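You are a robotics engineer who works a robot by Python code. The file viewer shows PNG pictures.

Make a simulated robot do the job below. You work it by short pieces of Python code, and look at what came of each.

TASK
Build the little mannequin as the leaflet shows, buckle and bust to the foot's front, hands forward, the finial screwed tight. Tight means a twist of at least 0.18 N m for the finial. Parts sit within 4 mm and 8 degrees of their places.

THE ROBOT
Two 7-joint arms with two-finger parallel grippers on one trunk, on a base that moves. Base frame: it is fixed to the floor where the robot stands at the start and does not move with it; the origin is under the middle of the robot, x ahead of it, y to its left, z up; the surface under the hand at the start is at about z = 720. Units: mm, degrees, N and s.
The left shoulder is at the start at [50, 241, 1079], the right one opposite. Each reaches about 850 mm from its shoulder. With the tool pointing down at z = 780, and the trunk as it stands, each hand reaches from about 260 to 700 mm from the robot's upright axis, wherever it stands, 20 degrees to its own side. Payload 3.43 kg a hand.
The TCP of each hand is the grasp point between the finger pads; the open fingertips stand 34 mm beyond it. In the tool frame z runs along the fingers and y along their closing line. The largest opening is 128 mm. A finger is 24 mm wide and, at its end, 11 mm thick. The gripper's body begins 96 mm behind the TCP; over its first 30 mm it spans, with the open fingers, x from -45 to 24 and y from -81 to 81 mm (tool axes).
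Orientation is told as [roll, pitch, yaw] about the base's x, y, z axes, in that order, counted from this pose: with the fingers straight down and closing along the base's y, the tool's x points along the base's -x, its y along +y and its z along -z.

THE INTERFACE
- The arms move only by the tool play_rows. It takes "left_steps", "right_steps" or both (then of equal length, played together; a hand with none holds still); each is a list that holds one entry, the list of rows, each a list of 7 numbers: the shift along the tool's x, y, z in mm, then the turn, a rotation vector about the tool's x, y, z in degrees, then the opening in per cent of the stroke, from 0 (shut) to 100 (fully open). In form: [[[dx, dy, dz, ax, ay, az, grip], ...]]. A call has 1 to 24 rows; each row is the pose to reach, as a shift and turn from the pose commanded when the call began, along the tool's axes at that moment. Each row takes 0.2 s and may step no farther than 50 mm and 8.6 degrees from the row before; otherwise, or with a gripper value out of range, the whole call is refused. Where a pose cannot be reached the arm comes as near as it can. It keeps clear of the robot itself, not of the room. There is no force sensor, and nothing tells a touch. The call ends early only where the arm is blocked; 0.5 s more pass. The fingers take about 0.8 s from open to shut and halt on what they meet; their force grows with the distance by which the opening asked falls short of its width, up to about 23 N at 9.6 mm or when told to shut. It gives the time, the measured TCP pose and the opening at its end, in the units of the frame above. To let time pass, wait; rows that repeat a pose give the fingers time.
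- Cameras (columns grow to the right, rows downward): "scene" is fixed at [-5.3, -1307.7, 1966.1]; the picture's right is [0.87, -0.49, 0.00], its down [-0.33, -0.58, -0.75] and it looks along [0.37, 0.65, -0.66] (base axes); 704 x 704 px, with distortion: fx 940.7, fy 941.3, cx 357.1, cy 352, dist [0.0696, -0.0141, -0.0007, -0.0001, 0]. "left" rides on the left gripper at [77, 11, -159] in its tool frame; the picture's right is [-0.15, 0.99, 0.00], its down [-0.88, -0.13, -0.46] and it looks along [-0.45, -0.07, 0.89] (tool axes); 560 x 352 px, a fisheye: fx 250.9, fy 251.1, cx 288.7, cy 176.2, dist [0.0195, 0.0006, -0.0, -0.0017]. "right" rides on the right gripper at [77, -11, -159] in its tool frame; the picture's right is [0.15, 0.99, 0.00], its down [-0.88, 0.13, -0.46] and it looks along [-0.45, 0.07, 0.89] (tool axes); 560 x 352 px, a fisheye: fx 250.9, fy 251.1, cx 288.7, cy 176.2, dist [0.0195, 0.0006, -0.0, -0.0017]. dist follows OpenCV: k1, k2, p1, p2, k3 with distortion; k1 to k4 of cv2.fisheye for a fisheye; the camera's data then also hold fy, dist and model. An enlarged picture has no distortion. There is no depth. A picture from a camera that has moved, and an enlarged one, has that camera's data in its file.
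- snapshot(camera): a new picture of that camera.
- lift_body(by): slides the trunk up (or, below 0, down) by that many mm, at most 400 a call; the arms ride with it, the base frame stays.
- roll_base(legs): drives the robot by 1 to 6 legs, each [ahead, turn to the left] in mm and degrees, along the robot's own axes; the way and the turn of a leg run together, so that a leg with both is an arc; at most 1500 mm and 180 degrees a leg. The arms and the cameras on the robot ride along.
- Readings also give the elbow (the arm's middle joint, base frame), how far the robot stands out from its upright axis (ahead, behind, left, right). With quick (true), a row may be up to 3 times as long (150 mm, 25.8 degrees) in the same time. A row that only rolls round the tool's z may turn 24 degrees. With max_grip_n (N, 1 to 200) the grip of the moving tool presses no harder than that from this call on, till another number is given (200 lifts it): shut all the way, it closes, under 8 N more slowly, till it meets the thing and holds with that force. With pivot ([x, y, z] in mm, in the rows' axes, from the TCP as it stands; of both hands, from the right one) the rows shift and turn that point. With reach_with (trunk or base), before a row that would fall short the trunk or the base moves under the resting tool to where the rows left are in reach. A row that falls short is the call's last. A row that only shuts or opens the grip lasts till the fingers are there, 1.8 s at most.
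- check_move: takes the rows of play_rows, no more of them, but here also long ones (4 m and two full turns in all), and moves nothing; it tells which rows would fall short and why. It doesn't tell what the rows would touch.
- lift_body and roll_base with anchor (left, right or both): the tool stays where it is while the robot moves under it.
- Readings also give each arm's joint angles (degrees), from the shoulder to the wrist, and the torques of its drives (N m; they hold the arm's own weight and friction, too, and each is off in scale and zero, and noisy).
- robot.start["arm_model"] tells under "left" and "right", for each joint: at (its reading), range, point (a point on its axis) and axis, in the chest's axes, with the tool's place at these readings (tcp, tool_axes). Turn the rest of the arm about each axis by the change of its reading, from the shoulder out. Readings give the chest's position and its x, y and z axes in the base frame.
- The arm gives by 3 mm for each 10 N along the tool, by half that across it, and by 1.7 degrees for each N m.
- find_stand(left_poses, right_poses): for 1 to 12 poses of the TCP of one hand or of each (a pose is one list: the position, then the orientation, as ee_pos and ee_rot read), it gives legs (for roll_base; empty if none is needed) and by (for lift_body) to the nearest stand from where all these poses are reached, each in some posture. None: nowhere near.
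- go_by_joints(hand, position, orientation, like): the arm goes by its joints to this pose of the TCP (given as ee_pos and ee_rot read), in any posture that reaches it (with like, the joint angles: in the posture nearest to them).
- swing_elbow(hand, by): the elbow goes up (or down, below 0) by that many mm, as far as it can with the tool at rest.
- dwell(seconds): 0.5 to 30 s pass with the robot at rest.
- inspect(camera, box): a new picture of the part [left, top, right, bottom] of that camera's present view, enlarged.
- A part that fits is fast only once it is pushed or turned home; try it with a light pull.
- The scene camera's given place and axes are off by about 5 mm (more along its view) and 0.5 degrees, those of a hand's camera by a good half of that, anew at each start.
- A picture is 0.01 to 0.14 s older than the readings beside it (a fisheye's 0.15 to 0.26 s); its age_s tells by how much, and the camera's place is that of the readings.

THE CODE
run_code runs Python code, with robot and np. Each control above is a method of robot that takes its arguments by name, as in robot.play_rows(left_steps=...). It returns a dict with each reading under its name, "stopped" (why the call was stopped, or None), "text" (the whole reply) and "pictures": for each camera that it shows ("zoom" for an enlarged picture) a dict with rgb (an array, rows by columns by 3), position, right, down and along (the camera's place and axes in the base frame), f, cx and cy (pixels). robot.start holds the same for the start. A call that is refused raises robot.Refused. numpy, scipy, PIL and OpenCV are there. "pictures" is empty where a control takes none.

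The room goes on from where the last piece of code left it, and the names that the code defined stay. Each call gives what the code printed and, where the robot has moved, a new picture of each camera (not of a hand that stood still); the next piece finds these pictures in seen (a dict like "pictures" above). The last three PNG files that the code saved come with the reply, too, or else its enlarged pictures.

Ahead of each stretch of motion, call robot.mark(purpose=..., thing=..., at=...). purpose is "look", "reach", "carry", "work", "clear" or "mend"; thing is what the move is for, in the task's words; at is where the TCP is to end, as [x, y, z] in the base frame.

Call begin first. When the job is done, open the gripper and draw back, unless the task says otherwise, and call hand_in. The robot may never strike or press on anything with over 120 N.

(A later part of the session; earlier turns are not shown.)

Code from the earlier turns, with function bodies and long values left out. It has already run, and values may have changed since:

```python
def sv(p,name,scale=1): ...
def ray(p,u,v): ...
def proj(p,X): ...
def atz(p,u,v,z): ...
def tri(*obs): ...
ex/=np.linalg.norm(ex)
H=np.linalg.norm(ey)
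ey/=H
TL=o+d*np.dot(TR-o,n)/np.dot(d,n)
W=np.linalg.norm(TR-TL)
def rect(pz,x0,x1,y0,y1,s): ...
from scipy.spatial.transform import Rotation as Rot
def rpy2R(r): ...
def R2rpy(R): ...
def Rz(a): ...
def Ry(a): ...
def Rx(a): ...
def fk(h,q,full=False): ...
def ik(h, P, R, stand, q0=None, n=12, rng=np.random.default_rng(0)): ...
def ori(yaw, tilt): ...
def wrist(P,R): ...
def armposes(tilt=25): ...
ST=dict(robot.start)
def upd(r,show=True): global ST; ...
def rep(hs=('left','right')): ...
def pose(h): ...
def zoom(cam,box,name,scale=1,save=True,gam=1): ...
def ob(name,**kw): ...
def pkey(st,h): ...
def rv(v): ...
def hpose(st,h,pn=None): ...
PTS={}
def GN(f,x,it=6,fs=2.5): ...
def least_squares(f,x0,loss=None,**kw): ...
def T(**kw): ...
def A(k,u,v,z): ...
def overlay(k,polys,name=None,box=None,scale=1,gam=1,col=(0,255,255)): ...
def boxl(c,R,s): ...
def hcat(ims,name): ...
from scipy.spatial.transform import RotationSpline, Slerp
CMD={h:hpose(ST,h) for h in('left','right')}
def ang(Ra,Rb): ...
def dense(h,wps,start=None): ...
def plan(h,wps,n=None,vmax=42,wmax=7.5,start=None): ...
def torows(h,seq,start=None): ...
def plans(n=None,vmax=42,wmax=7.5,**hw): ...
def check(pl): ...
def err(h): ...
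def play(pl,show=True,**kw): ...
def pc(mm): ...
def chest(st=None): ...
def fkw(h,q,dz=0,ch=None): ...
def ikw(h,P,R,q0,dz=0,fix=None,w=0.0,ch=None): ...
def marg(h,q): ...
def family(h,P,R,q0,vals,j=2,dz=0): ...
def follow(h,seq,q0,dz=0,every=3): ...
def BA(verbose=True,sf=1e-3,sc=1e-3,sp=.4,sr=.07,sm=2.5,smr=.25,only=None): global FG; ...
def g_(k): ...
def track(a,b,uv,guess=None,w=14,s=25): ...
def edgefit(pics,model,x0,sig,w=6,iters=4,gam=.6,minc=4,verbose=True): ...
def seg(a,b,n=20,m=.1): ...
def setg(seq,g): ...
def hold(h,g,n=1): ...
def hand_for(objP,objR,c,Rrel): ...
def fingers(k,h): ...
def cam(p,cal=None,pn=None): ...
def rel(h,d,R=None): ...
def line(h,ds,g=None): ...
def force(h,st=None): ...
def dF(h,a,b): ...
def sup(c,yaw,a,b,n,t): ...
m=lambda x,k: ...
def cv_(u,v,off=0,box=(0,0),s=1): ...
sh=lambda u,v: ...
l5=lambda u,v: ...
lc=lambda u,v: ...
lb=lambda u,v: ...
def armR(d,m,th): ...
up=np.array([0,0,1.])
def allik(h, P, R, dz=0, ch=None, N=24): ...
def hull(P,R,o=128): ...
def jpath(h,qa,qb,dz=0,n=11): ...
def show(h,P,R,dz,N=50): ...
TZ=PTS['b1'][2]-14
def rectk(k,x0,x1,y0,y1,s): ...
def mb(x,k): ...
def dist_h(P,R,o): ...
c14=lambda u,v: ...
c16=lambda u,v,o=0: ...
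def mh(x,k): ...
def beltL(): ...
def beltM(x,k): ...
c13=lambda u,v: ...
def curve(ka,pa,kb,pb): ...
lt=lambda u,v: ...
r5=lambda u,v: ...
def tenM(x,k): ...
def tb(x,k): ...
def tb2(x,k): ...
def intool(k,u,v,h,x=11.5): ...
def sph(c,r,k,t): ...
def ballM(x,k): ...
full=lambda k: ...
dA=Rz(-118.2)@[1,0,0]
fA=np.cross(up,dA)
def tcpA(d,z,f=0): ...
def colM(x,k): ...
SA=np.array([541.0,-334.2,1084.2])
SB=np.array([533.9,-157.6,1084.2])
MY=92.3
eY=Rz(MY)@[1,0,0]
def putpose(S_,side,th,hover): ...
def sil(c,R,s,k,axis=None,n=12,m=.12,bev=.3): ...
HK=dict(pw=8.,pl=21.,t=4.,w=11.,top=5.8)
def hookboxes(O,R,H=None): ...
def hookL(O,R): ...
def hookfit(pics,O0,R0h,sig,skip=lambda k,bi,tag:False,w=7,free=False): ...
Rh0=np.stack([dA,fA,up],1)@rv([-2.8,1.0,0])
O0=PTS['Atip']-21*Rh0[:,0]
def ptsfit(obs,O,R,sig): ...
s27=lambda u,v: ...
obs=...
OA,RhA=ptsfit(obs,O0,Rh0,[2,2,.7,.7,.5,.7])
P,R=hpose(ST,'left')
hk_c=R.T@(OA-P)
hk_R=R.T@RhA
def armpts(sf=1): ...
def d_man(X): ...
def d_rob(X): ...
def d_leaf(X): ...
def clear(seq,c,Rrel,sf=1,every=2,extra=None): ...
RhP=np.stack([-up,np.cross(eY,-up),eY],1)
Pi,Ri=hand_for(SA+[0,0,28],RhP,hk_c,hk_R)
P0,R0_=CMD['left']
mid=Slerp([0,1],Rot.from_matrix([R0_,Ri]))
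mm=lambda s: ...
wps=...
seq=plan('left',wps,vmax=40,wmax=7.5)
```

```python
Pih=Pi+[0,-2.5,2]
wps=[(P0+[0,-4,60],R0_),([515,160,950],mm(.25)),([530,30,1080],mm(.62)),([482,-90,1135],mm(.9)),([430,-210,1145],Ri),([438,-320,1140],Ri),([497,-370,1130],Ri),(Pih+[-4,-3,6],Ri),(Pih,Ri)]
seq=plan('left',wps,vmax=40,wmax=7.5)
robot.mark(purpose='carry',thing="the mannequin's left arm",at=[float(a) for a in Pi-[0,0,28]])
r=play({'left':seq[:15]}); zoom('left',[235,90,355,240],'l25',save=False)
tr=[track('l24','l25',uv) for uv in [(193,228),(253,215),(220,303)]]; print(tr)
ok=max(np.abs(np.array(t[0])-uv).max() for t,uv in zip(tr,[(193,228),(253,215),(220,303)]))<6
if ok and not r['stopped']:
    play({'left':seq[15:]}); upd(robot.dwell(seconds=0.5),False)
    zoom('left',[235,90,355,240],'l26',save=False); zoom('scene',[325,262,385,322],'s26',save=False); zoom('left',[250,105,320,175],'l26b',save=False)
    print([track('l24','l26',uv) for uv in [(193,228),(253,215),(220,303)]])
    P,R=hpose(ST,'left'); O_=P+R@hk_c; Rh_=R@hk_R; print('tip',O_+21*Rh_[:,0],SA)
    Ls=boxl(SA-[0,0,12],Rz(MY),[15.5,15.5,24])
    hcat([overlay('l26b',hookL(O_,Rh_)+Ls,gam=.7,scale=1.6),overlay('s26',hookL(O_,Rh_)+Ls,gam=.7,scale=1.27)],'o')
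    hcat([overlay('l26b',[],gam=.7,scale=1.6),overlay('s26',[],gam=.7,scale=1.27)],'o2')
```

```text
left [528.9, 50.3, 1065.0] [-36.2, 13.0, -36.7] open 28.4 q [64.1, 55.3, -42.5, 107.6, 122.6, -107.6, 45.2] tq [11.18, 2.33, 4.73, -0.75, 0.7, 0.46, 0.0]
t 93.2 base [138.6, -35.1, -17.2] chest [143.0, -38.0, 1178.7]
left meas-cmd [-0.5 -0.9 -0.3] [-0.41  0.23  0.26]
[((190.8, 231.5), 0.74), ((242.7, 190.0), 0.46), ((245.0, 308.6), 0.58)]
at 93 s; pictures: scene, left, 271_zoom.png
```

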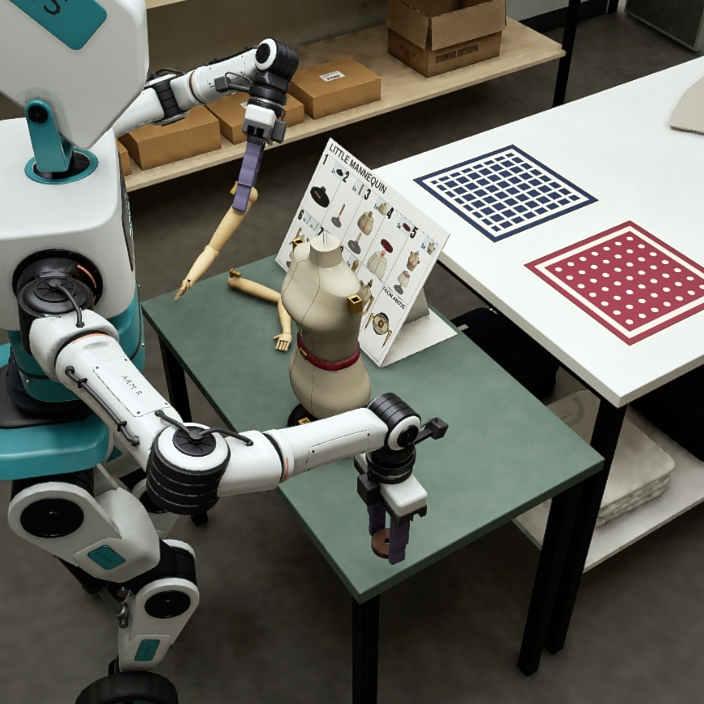

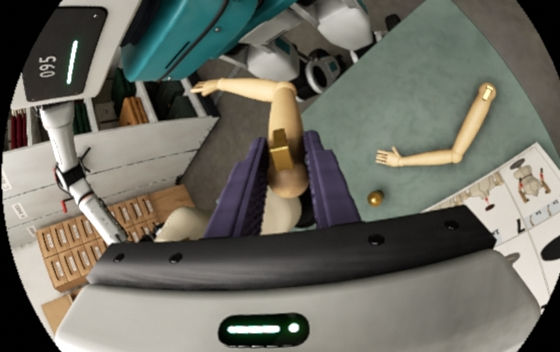

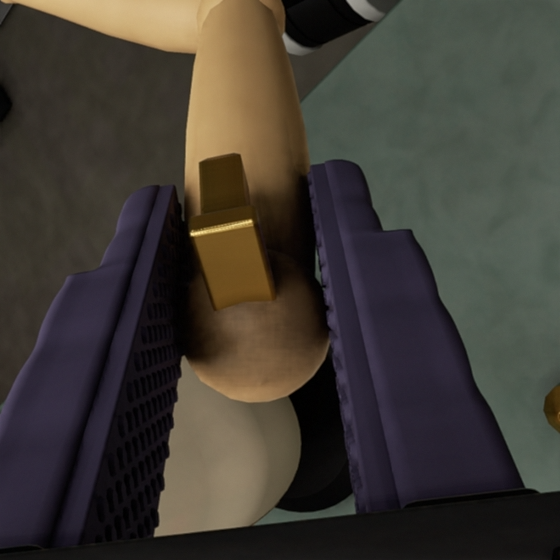

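```python
rest=[w for w in wps[3:]]
seq=plan('left',rest,vmax=40,wmax=7.5); clear(seq,hk_c,hk_R,every=3); r=check({'left':seq})
if 'every row' in r['text']:
    play({'left':seq}); upd(robot.dwell(seconds=0.5),False)
    zoom('left',[235,90,355,240],'l26',save=False); zoom('scene',[325,262,385,322],'s26',save=False); zoom('left',[250,105,320,175],'l26b',save=False)
    P,R=hpose(ST,'left'); O_=P+R@hk_c; Rh_=R@hk_R; print('tip',O_+21*Rh_[:,0],SA)
    Ls=boxl(SA-[0,0,12],Rz(MY),[15.5,15.5,24])
    hcat([overlay('l26b',hookL(O_,Rh_)+Ls,gam=.7,scale=1.6),overlay('s26',hookL(O_,Rh_)+Ls,gam=.7,scale=1.27)],'o')
    hcat([overlay('l26b',[],gam=.7,scale=1.6),overlay('s26',[],gam=.7,scale=1.27)],'o2')
```

```text
0 [ 529.   49. 1069.] hand [342. -78. 993.] tab 247 man 169 rob 53 leaf 294 | grip man 161 rob 178 leaf 224
3 [ 520.   14. 1101.] hand [330. -69. 982.] tab 247 man 141 rob 39 leaf 322 | grip man 133 rob 168 leaf 266
6 [ 494.  -56. 1128.] hand [ 326. -100.  965.] tab 233 man 79 rob 44 leaf 337 | grip man 80 rob 133 leaf 335
9 [ 446. -156. 1143.] hand [ 313. -175.  945.] tab 213 man 37 rob 54 leaf 366 | grip man 59 rob 94 leaf 396
12 [ 432. -270. 1143.] hand [ 308. -284.  940.] tab 208 man 26 rob 83 leaf 396 | grip man 56 rob 110 leaf 427
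15 [ 482. -366. 1133.] hand [ 358. -380.  929.] tab 197 man 47 rob 181 leaf 397 | grip man 36 rob 186 leaf 415
18 [ 542. -352. 1112.] hand [ 418. -367.  908.] tab 176 man 4 rob 219 leaf 338 | grip man 19 rob 239 leaf 355
19 rows: every row is in reach
left [543.2, -352.3, 1110.7] [0.8, -19.1, -90.8] open 28.4 q [100.7, -12.1, -72.6, 58.4, 90.9, -89.1, -1.2] tq [15.49, 0.64, 4.69, -1.36, 0.05, 0.48, 0.01]
t 97.6 base [138.7, -35.1, -17.2] chest [143.0, -40.7, 1178.7]
left meas-cmd [ 1.3  0.1 -1. ] [0.1  0.06 0.04]
tip [ 542.39 -336.7  1091.81] [ 541.  -334.2 1084.2]
at 98 s; pictures: scene, left, o.png, o2.png
```

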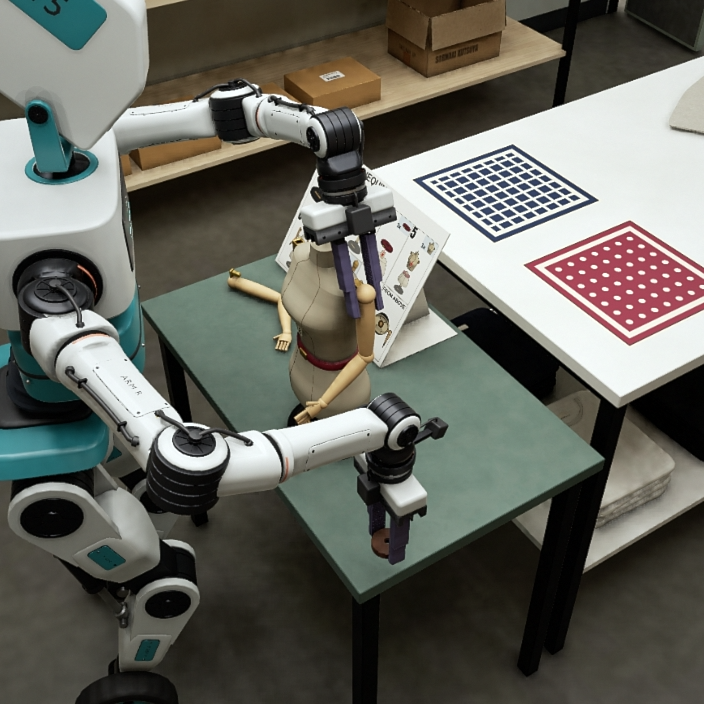

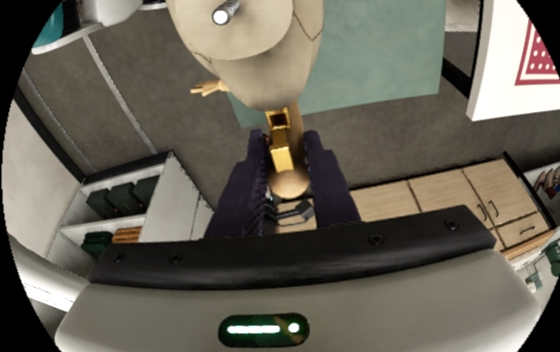

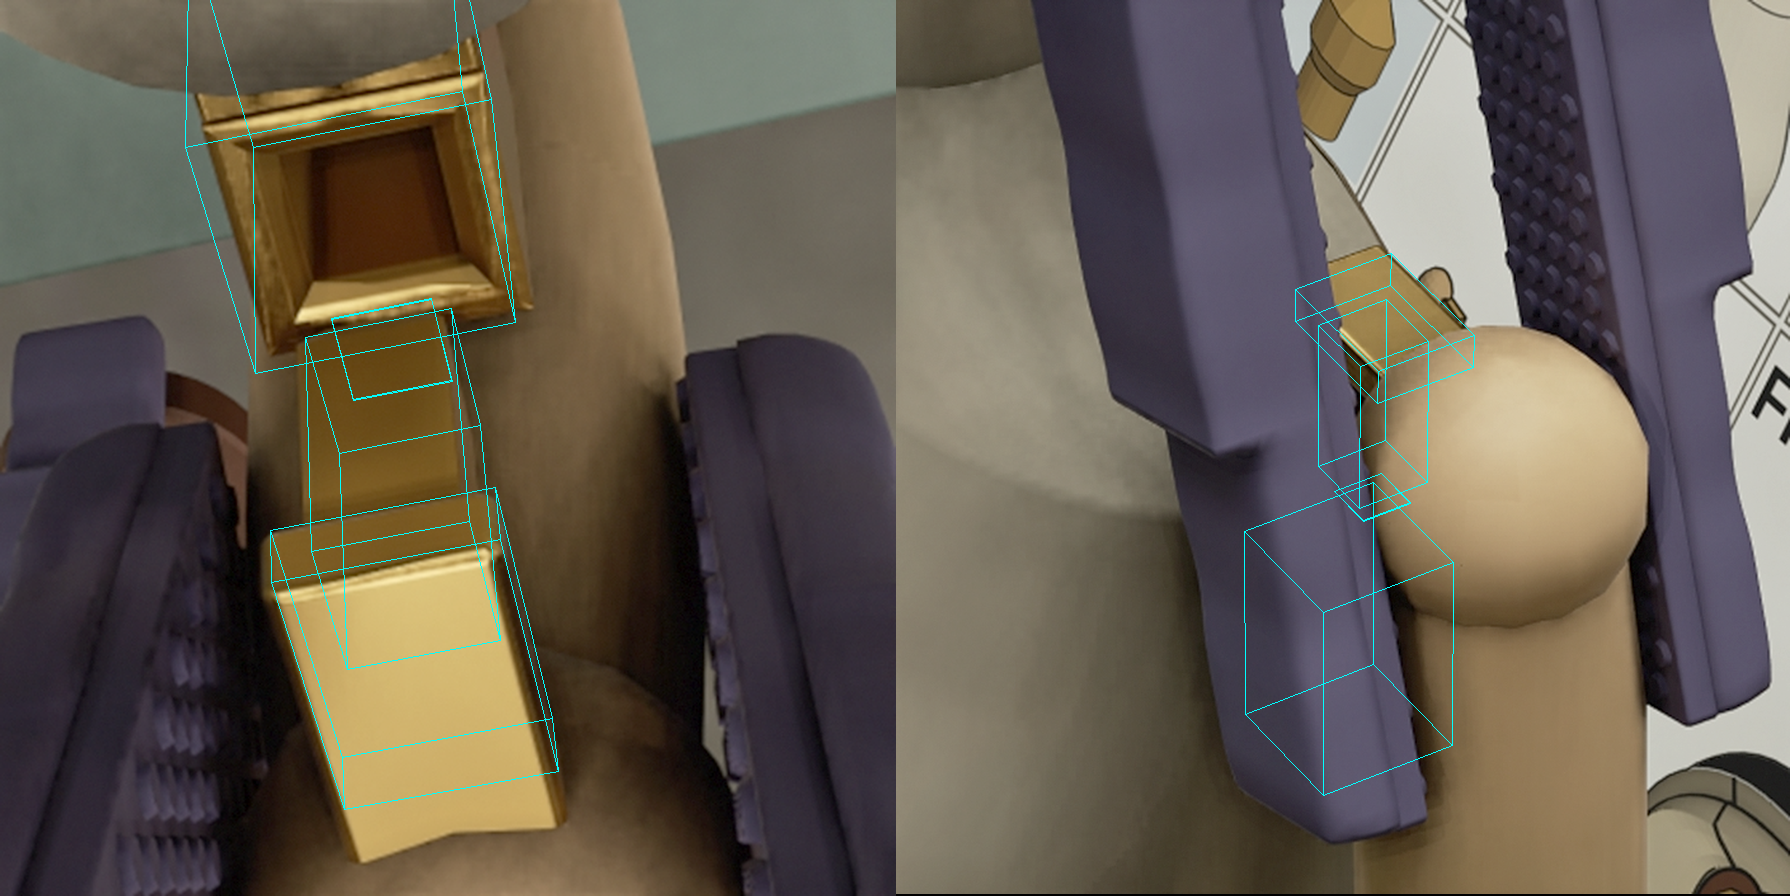

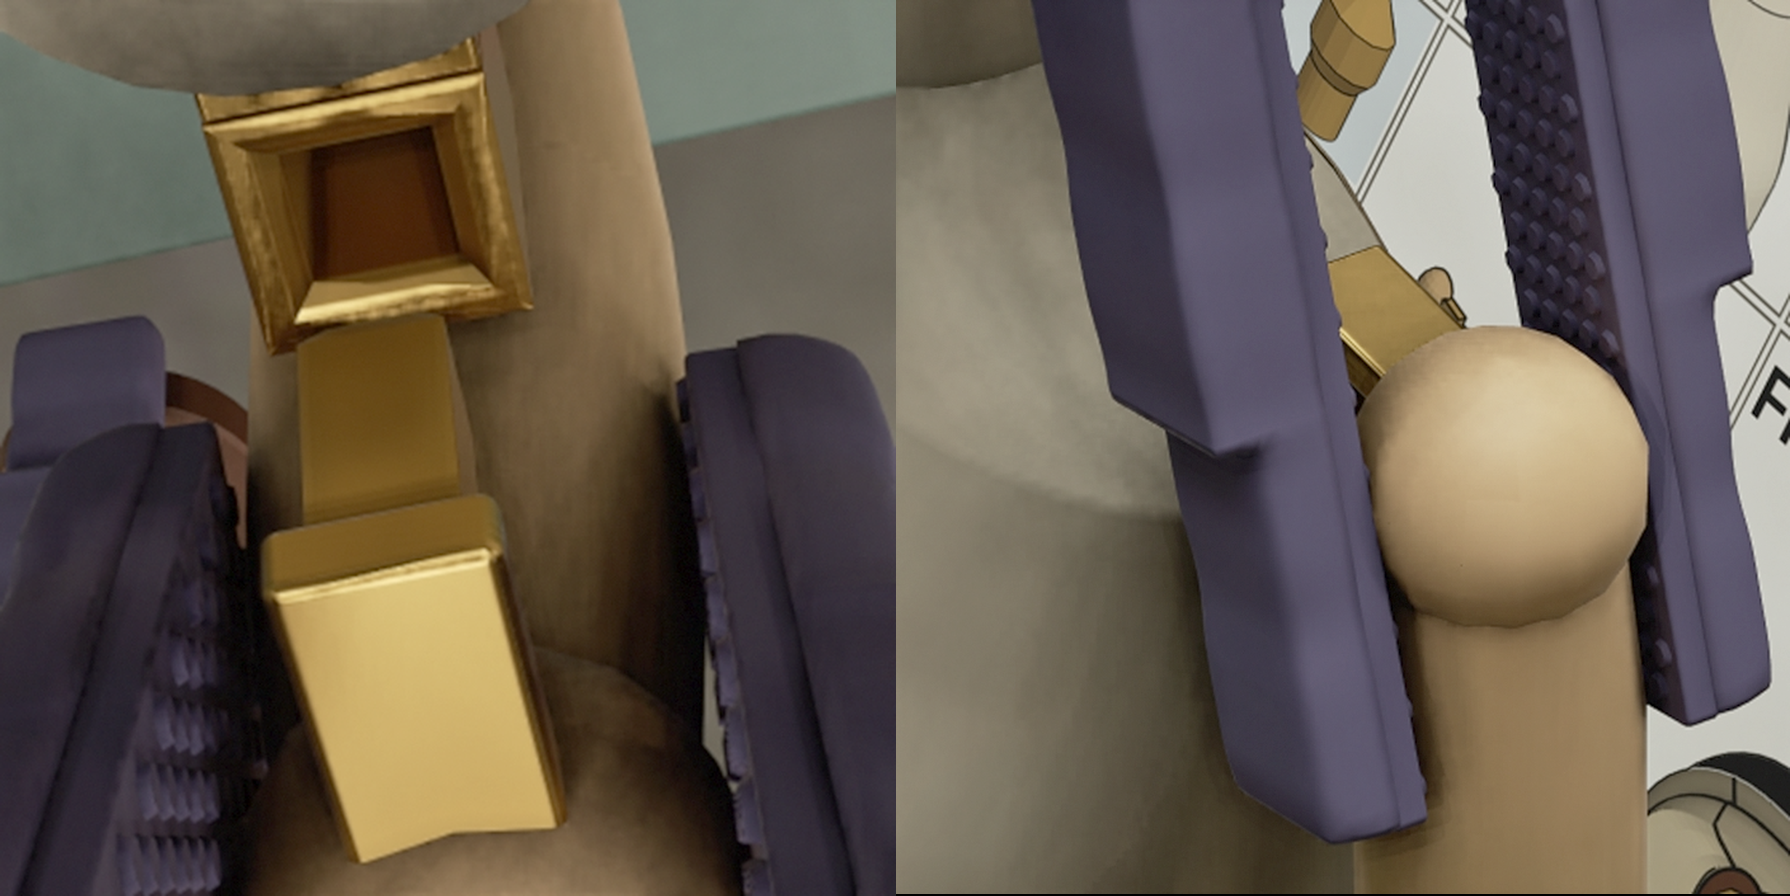

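```python
def relsolve(kh,sock_px,S_,hook_obs,c,Rrel,h='left',half=7.9):
    P,R=hpose(ST,h); base=cam(kh)
    def f(x):
        dP,dS,dc=x[:3],x[3:6],x[6:9]; res=[]
        ch=dict(base); ch['position']=base['position']+dP
        for (a,b),uv in sock_px: res.append((proj(ch,S_+dS+Rz(MY-90)@[a*half,b*half,0])[0]-uv)/1.5)
        for k,p,uv in hook_obs:
            X=P+dP+R@(c+dc+Rrel@np.array(p,float)); res.append((proj(ch if k==kh else cam(k),X)[0]-uv)/(1.5 if k==kh else 2.5))
        return np.concatenate(res+[dP/1.0,dS/.4,dc/.5])
    s=GN(f,np.zeros(9)); x=s.x; tip=P+x[:3]+R@(c+x[6:9]+Rrel@[21,0,0]); print(x.round(2),'res',s.fun[:-9].round(1)); print('socket - tip',(S_+x[3:6]-tip).round(2)); return S_+x[3:6]-tip
sock=[((-1,1),c16(203,125)),((1,1),c16(482,71)),((1,-1),c16(533,308)),((-1,-1),c16(272,354))]
hobs=[('l26b',[18,0,4],c16(371,326)),('l26b',[0,0,5.8],c16(377,513)),('s26',[-4,-5.6,5.8],s27(1380,245))]
d=relsolve('l26b',sock,SA,hobs,hk_c,hk_R)
```

```text
[-0.9   0.03  1.43  0.15  0.01 -0.18 -0.1  -0.33 -0.12] res [-0.6  0.8  0.3 -0.5  0.8 -1.2 -0.5  1.1  0.5  0.1 -0.3 -0.2 -0.   0.1]
socket - tip [-0.01  2.52 -9.36]
at 98 s; pictures: none, as the robot has not moved
```

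```python
free=dict(ST)
play({'left':line('left',[[0,1.8,-2.5],[0,2.5,-6],[0,2.5,-10],[0,2.5,-13],[0,2.5,-16]])}); print('F',dF('left',free,ST))
zoom('left',[250,105,320,175],'l27b',save=False); hcat([overlay('l27b',[],gam=.7,scale=1.3),overlay('l26b',[],gam=.7,scale=1.3)],'o')
```

```text
left [541.3, -350.4, 1095.7] [0.8, -19.1, -90.7] open 28.4 q [98.8, -11.0, -73.4, 61.2, 89.9, -88.0, 0.0] tq [14.98, -0.13, 4.5, -0.55, 0.0, 0.49, 0.03]
t 100.0 base [138.7, -35.1, -17.2] chest [143.0, -40.8, 1178.7]
left meas-cmd [-0.6 -0.5 -0. ] [0.1  0.06 0.14]
F [ 0.4 -0.1 -0.1]
at 100 s; pictures: scene, left, o.png
```

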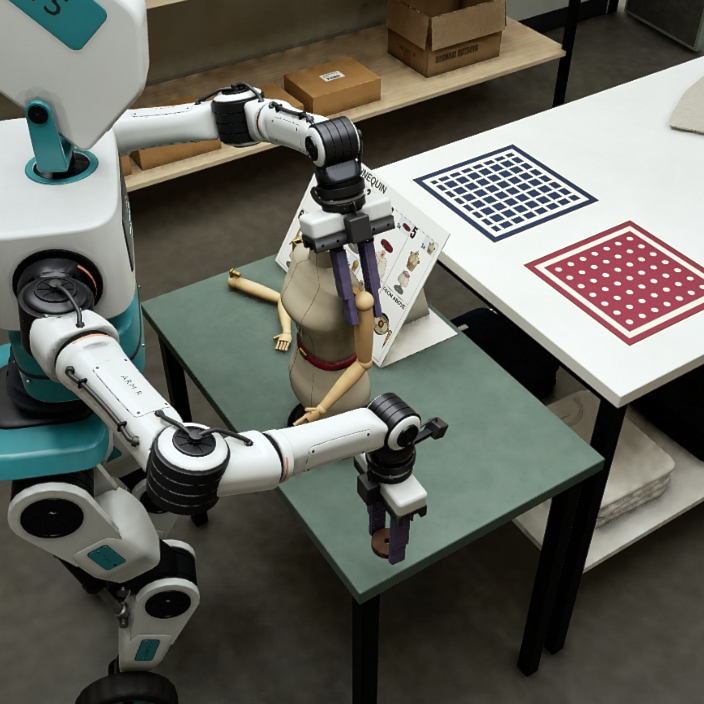

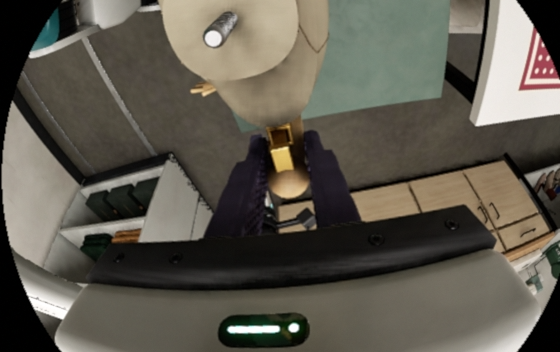

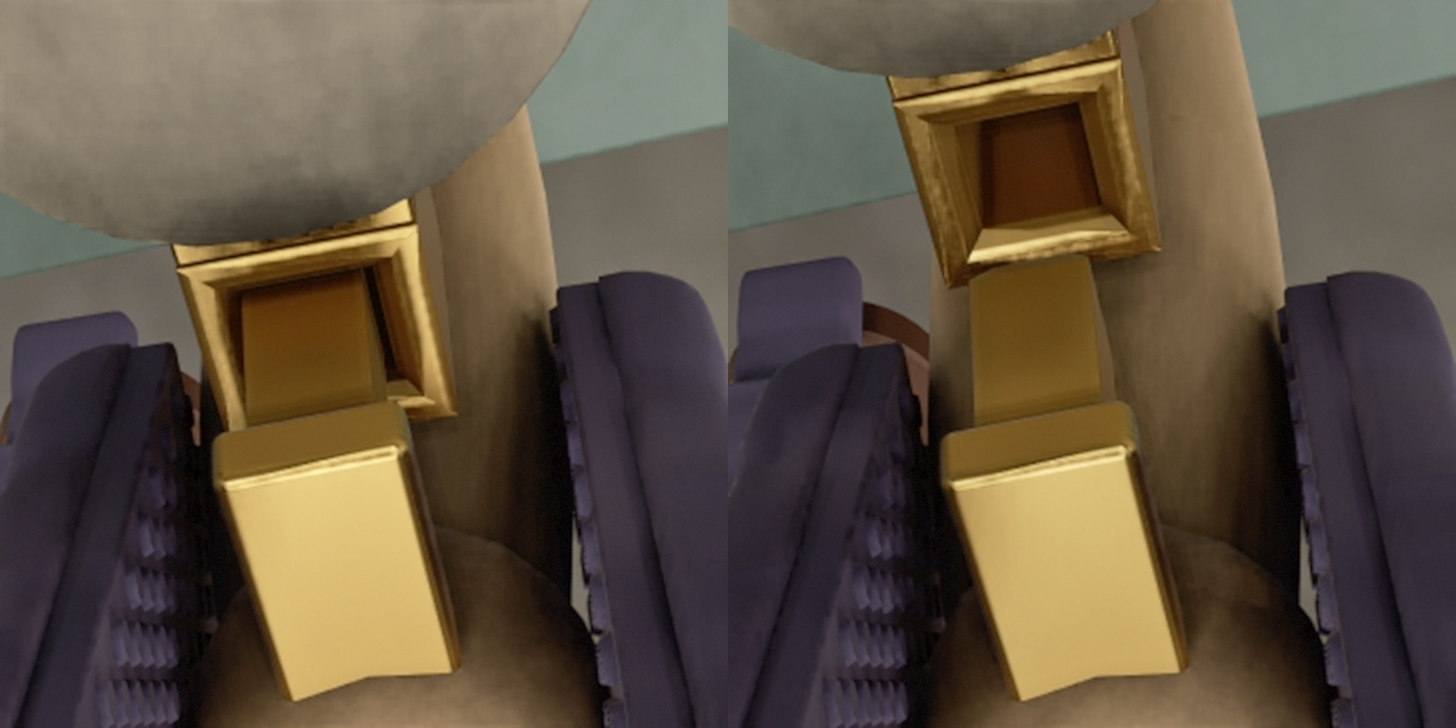

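```python
play({'left':line('left',[[0,0,-4],[0,0,-9],[0,0,-12.5],[0,0,-14.5],[0,0,-15.4]])}); print('F',dF('left',free,ST)); upd(robot.dwell(seconds=0.5),False)
zoom('left',[250,105,320,175],'l28b',save=False); zoom('scene',[285,218,345,278],'s28b',save=False); hcat([overlay('l28b',[],gam=.7,scale=1.3),overlay('s28b',[],gam=.7)],'o')
print('far socket moved',track('s21b','s28b',(110,262)))
```

```text
left [542.4, -350.0, 1081.2] [0.8, -19.1, -90.8] open 28.4 q [97.1, -10.4, -74.2, 62.7, 88.8, -86.8, 0.5] tq [14.34, 0.96, 4.41, -0.7, 0.02, 0.15, -0.02]
t 101.1 base [138.7, -35.1, -17.2] chest [143.0, -40.8, 1178.7]
left meas-cmd [ 0.5 -0.1  0.9] [0.1  0.06 0.04]
F [ 0.1 -1.5  0.2]
far socket moved ((111.2, 262.0), 0.91)
at 102 s; pictures: scene, left, o.png
```

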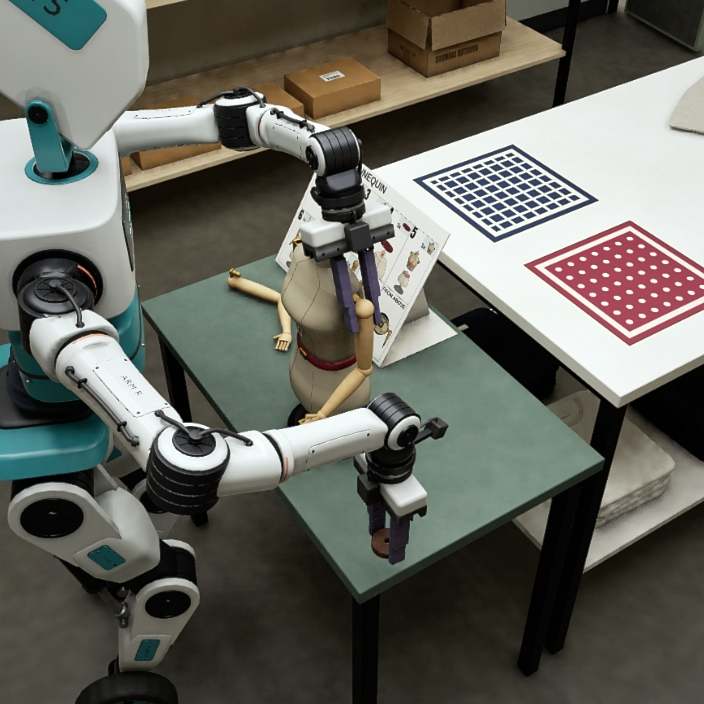

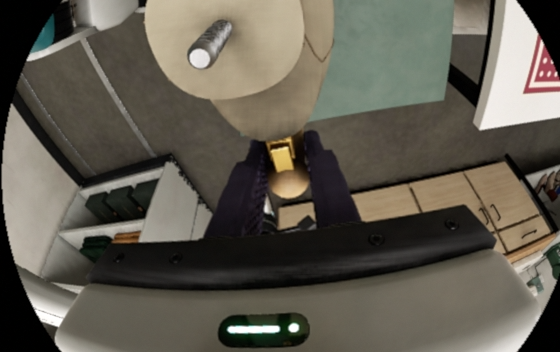

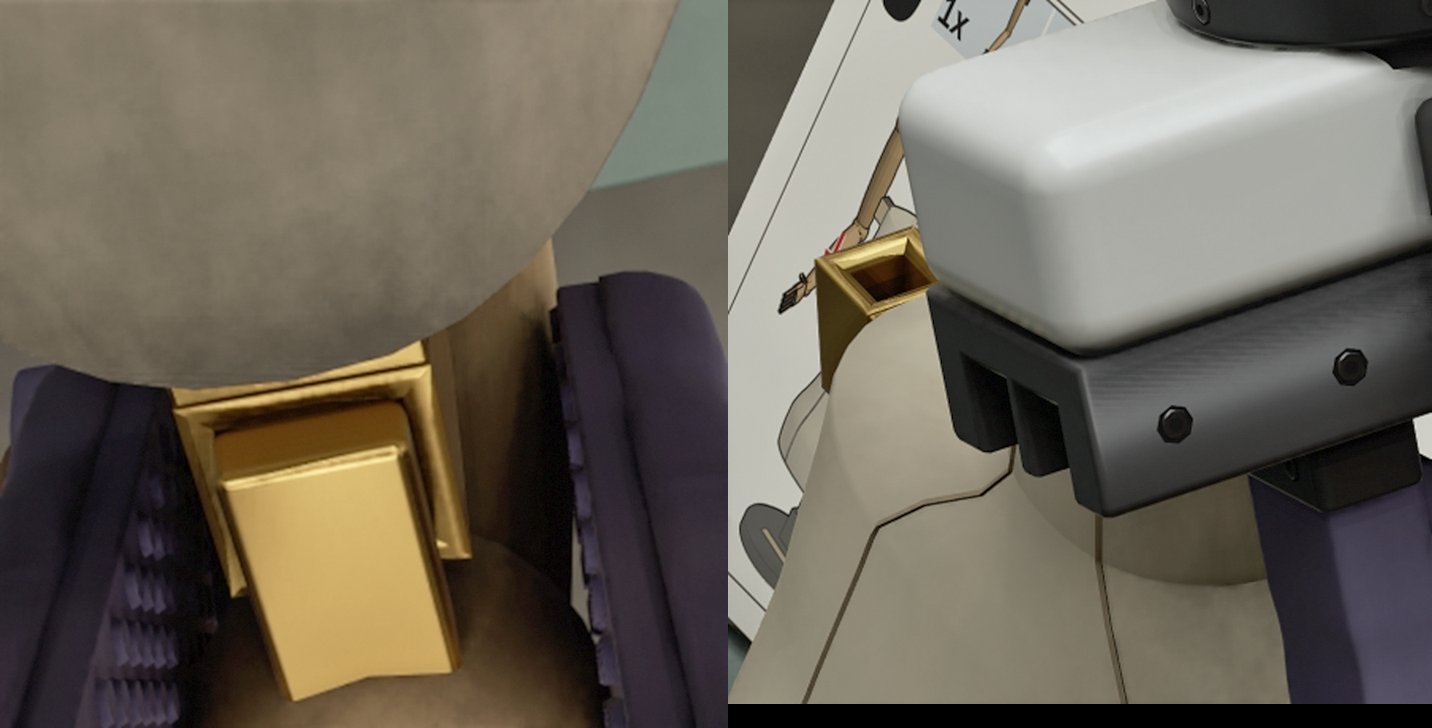

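```python
robot.mark(purpose='clear',thing="the mannequin's left arm",at=[540,-320,1165])
play({'left':hold('left',pc(44))}); upd(robot.dwell(seconds=0.5),False)
zoom('left',[250,105,320,175],'l29b',save=False); zoom('scene',[212,255,272,315],'s29',save=False); zoom('scene',[215,255,315,355],'s29b',save=False)
hcat([overlay('l29b',[],gam=.7),overlay('s29',[],gam=.7),overlay('s29b',[],gam=.7)],'o')
```

```text
left [542.5, -349.8, 1081.3] [0.8, -19.0, -90.8] open 44.3 q [97.2, -10.5, -74.3, 62.6, 88.8, -86.9, 0.4] tq [14.81, 1.27, 4.55, 0.19, -0.01, 0.51, 0.01]
t 102.1 base [138.7, -35.1, -17.2] chest [143.0, -40.7, 1178.7]
left meas-cmd [0.6 0.1 1. ] [0.2  0.06 0.04]
at 103 s; pictures: scene, left, o.png
```

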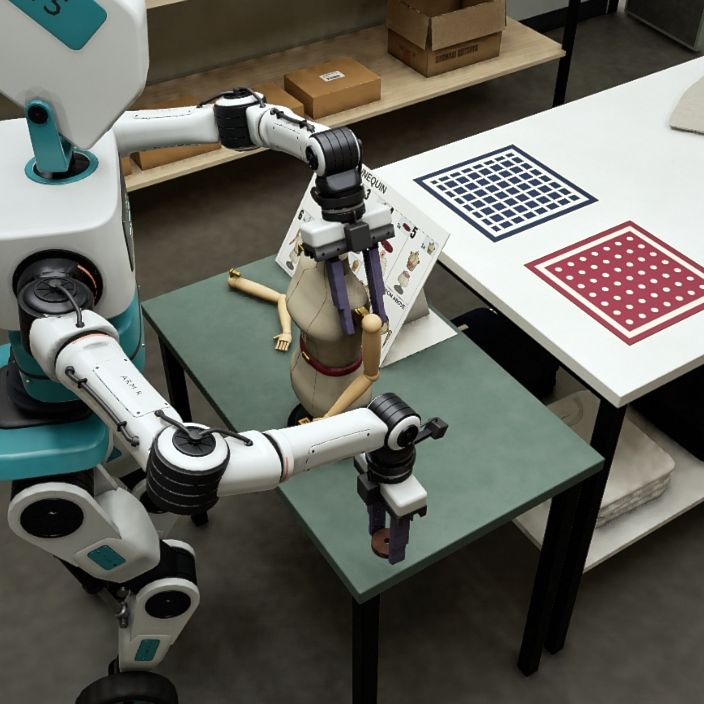

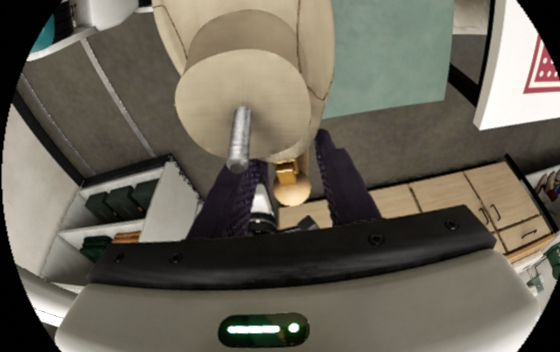

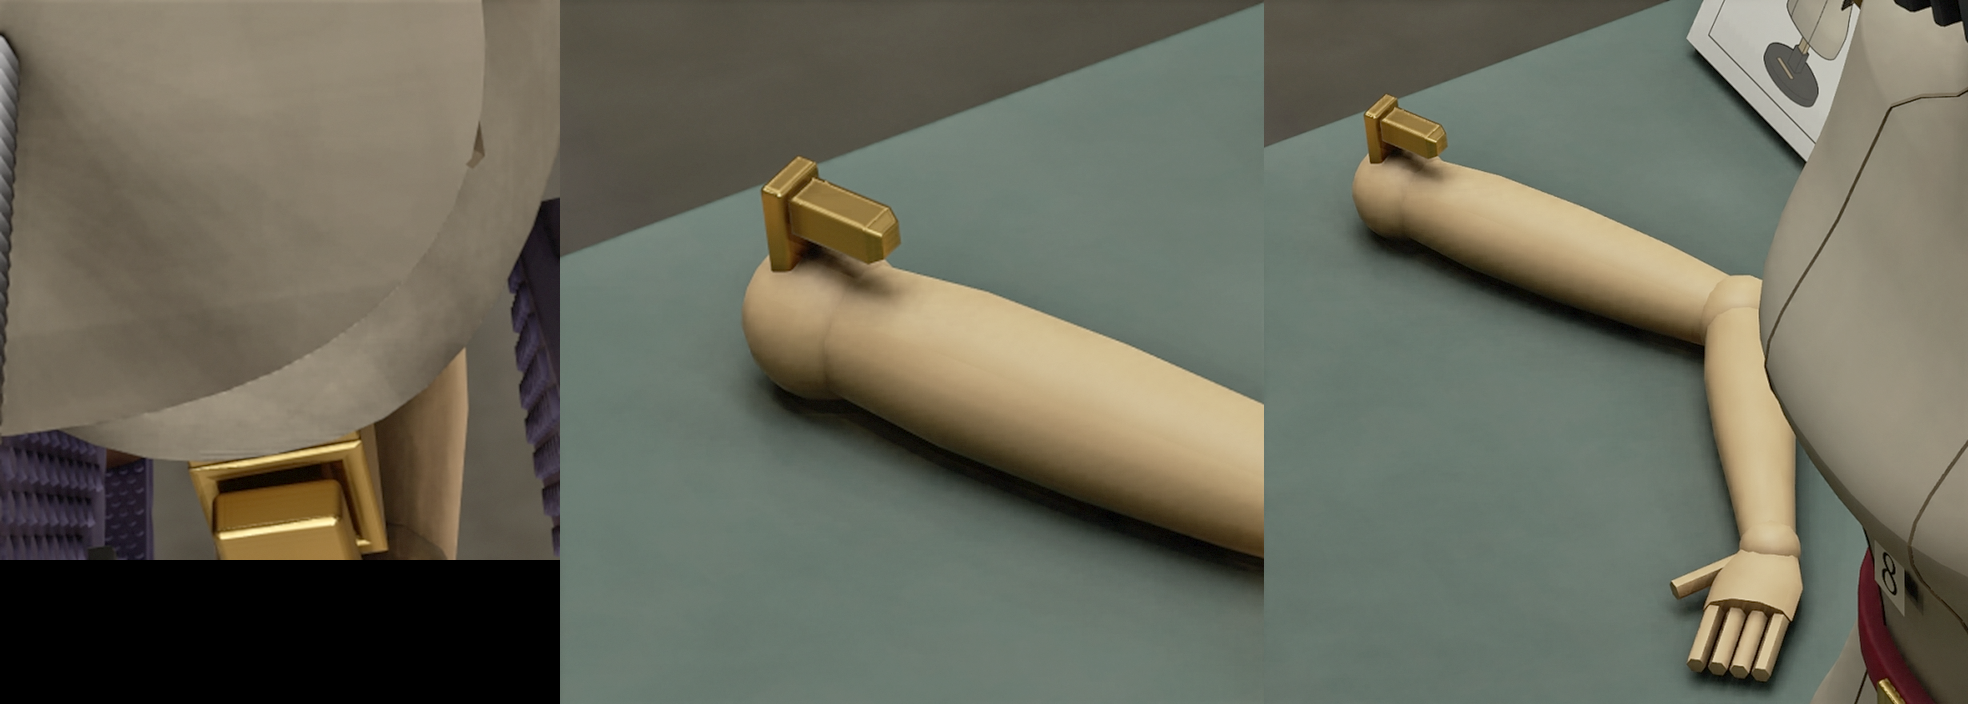

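```python
zoom('scene',[270,215,420,365],'s29c',save=False); zoom('scene',[275,330,415,470],'s29d',save=False); zoom('left',[150,0,350,215],'l29c',save=False)
hcat([overlay('s29c',[SA,SB],gam=.7),overlay('s29d',[PTS[k] for k in('f1','f2','f3','f4')],gam=.7),overlay('l29c',[],gam=.7)],'o')
zoom('right',[0,0,200,240],'r29',gam=.7)
```

```text
at 103 s; pictures: o.png, r29.png
```

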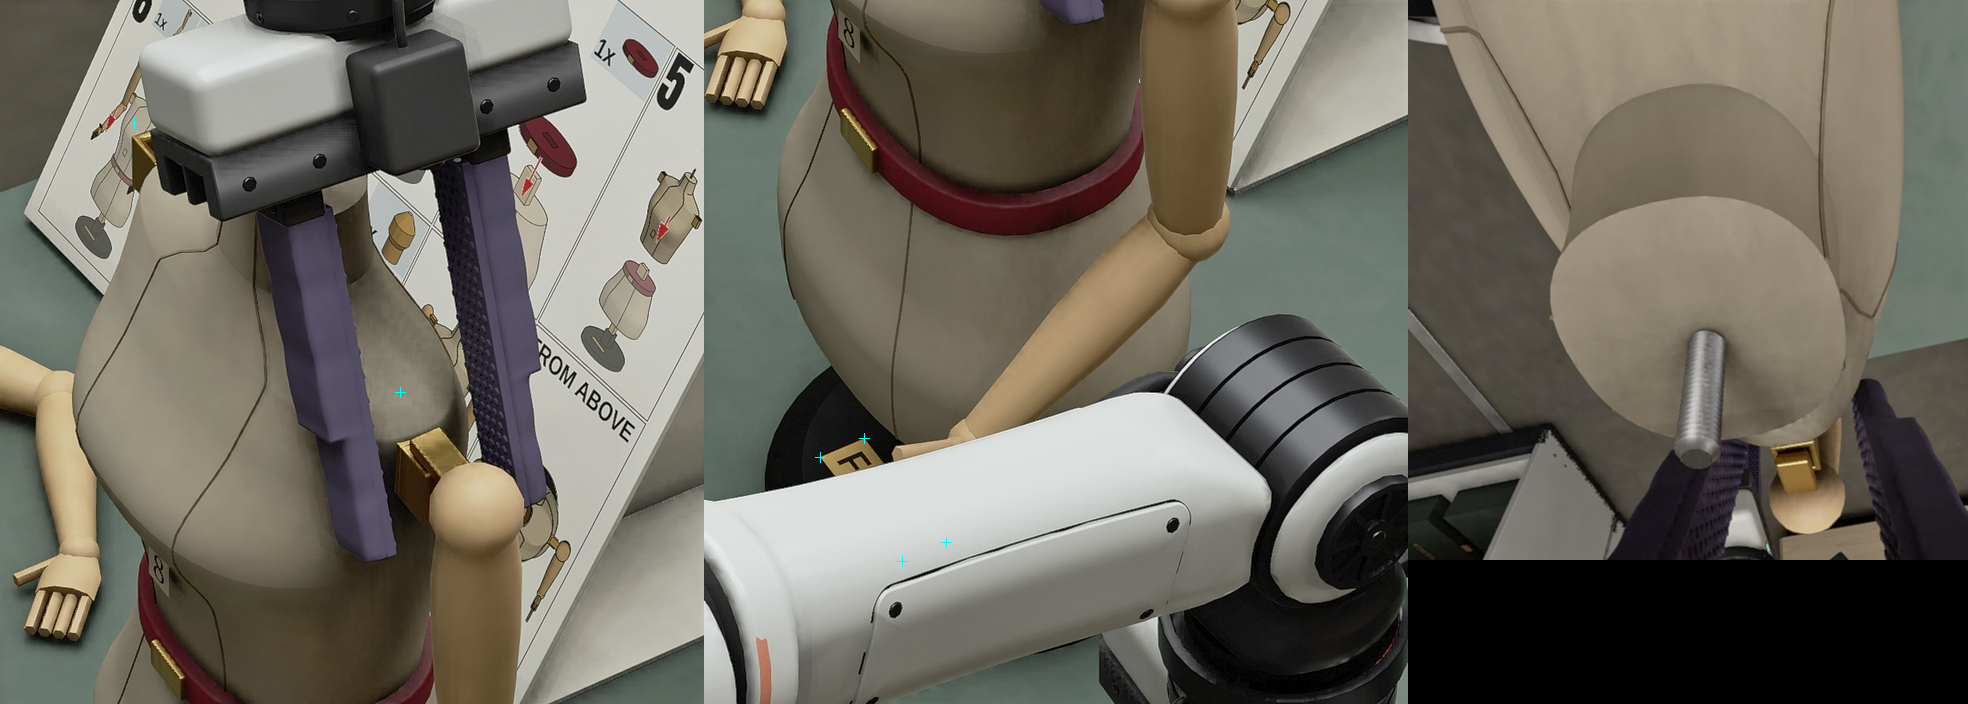

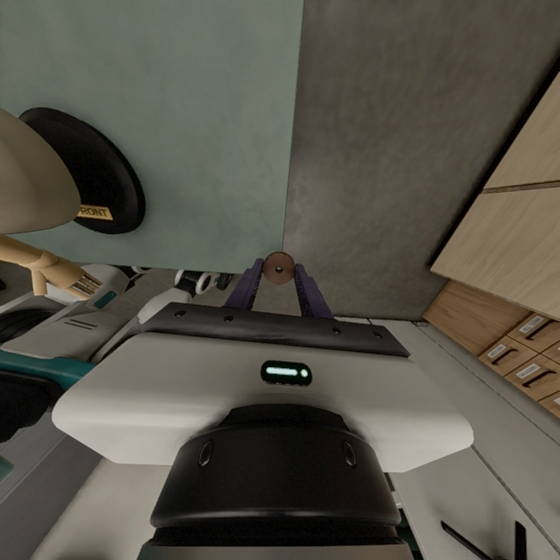

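```python
zoom('scene',[325,275,385,335],'s29e',save=False); zoom('left',[255,135,325,205],'l29e',save=False)
hcat([overlay('s29e',[],gam=.7,scale=1.2),overlay('l29e',[],gam=.7,scale=1.5)],'o')
# stud tip from the left camera, at its distance from the pivot
piv=np.array([540,-245,770.]); o,d=ray(cam('l29c'),1698-1408,455); ts=np.arange(10,150,.1); X=o+d*ts[:,None]; i=np.abs(np.linalg.norm(X-piv,axis=1)-388.3).argmin(); print('stud tip',X[i],np.degrees(np.arctan2((X[i]-piv)[:2],(X[i]-piv)[2])))
P,R=hpose(ST,'left'); print('stud in tool',R.T@(X[i]-P))
print('ball',T(s29c=(476,509),l29c=(1807-1408,500)))
```

```text
stud tip [ 537.36 -275.45 1157.12] [-0.39 -4.5 ]
stud in tool [ 45.37  -4.83 -96.02]
ball (array([ 541. , -384.7, 1072.3]), [0.8, 0.8])
at 103 s; pictures: o.png
```

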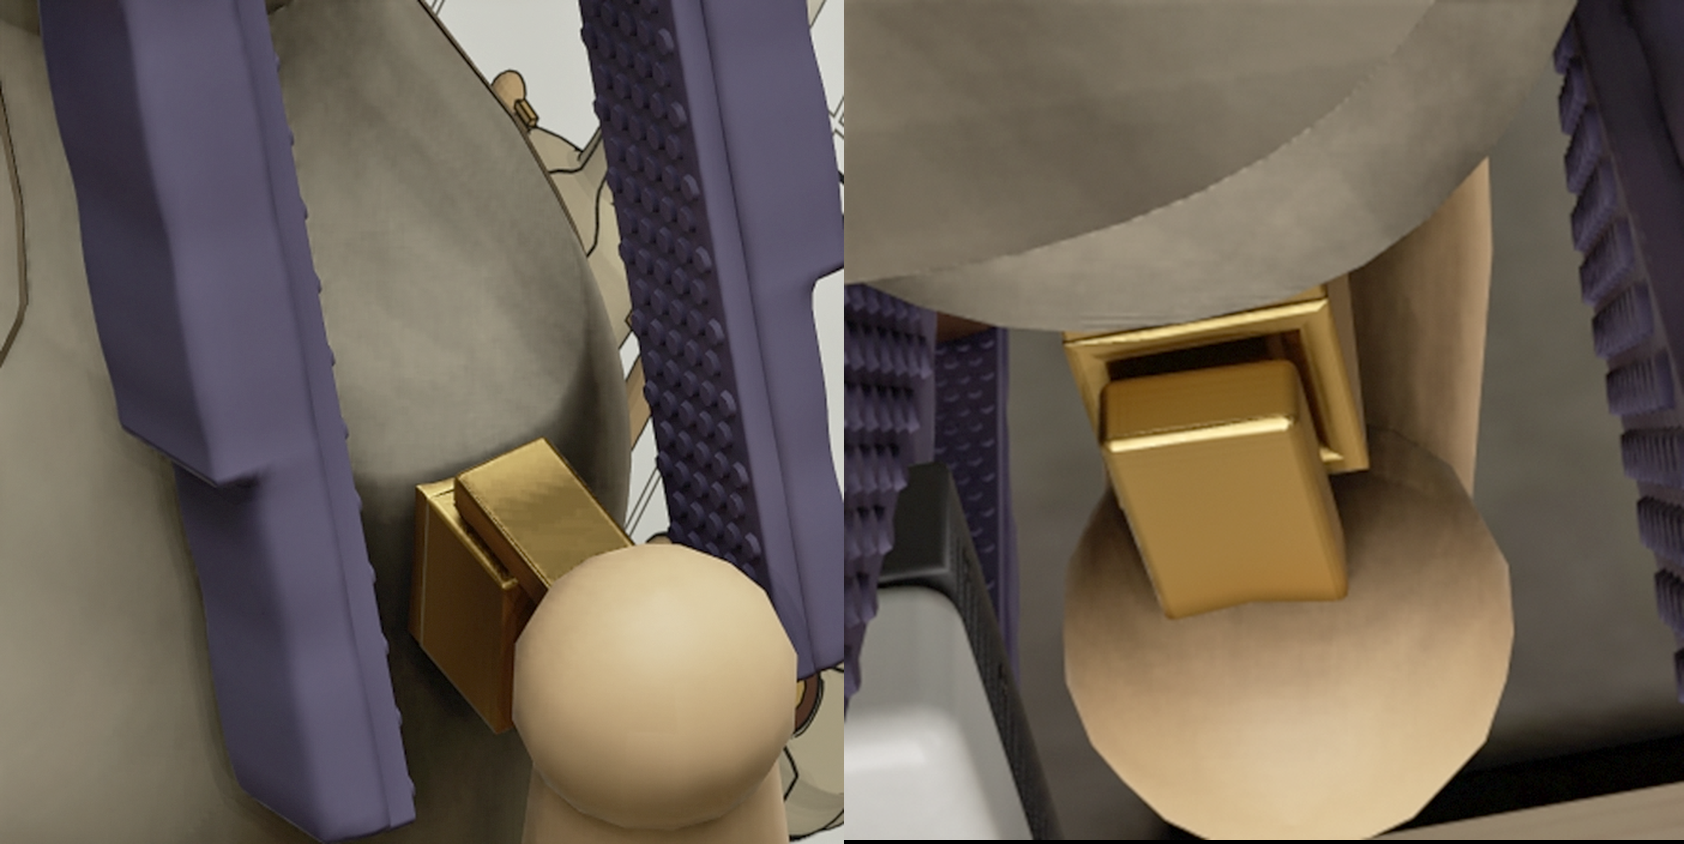

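```python
play({'left':[(CMD['left'][0]+[0,-1.5*i,1.5*i],CMD['left'][1],pc(g)) for i,g in enumerate((50,57,65,74,82,82),1)]}); upd(robot.dwell(seconds=0.5),False)
zoom('scene',[270,215,420,365],'s30c',save=False); zoom('left',[150,0,350,215],'l30c',save=False)
print('ball',track('s29c','s30c',(500,470)),'buckle',track('s29c','s30c',(168,668)),'label',track('s29c','s30c',(158,570)))
hcat([overlay('s30c',[SA,SB],gam=.7),overlay('l30c',[],gam=.7)],'o')
```

```text
left [540.2, -359.1, 1089.4] [0.8, -19.0, -90.8] open 82.0 q [98.3, -12.7, -73.6, 58.8, 89.1, -87.5, -1.0] tq [14.99, 0.31, 4.29, -0.47, 0.01, 0.4, 0.08]
t 104.3 base [138.7, -35.1, -17.2] chest [143.0, -40.7, 1178.7]
left meas-cmd [-1.7 -0.2  0.1] [0.2  0.06 0.04]
ball ((512.0, 477.9), 0.75) buckle ((168.0, 668.0), 1.0) label ((158.0, 570.0), 1.0)
at 105 s; pictures: scene, left, o.png
```

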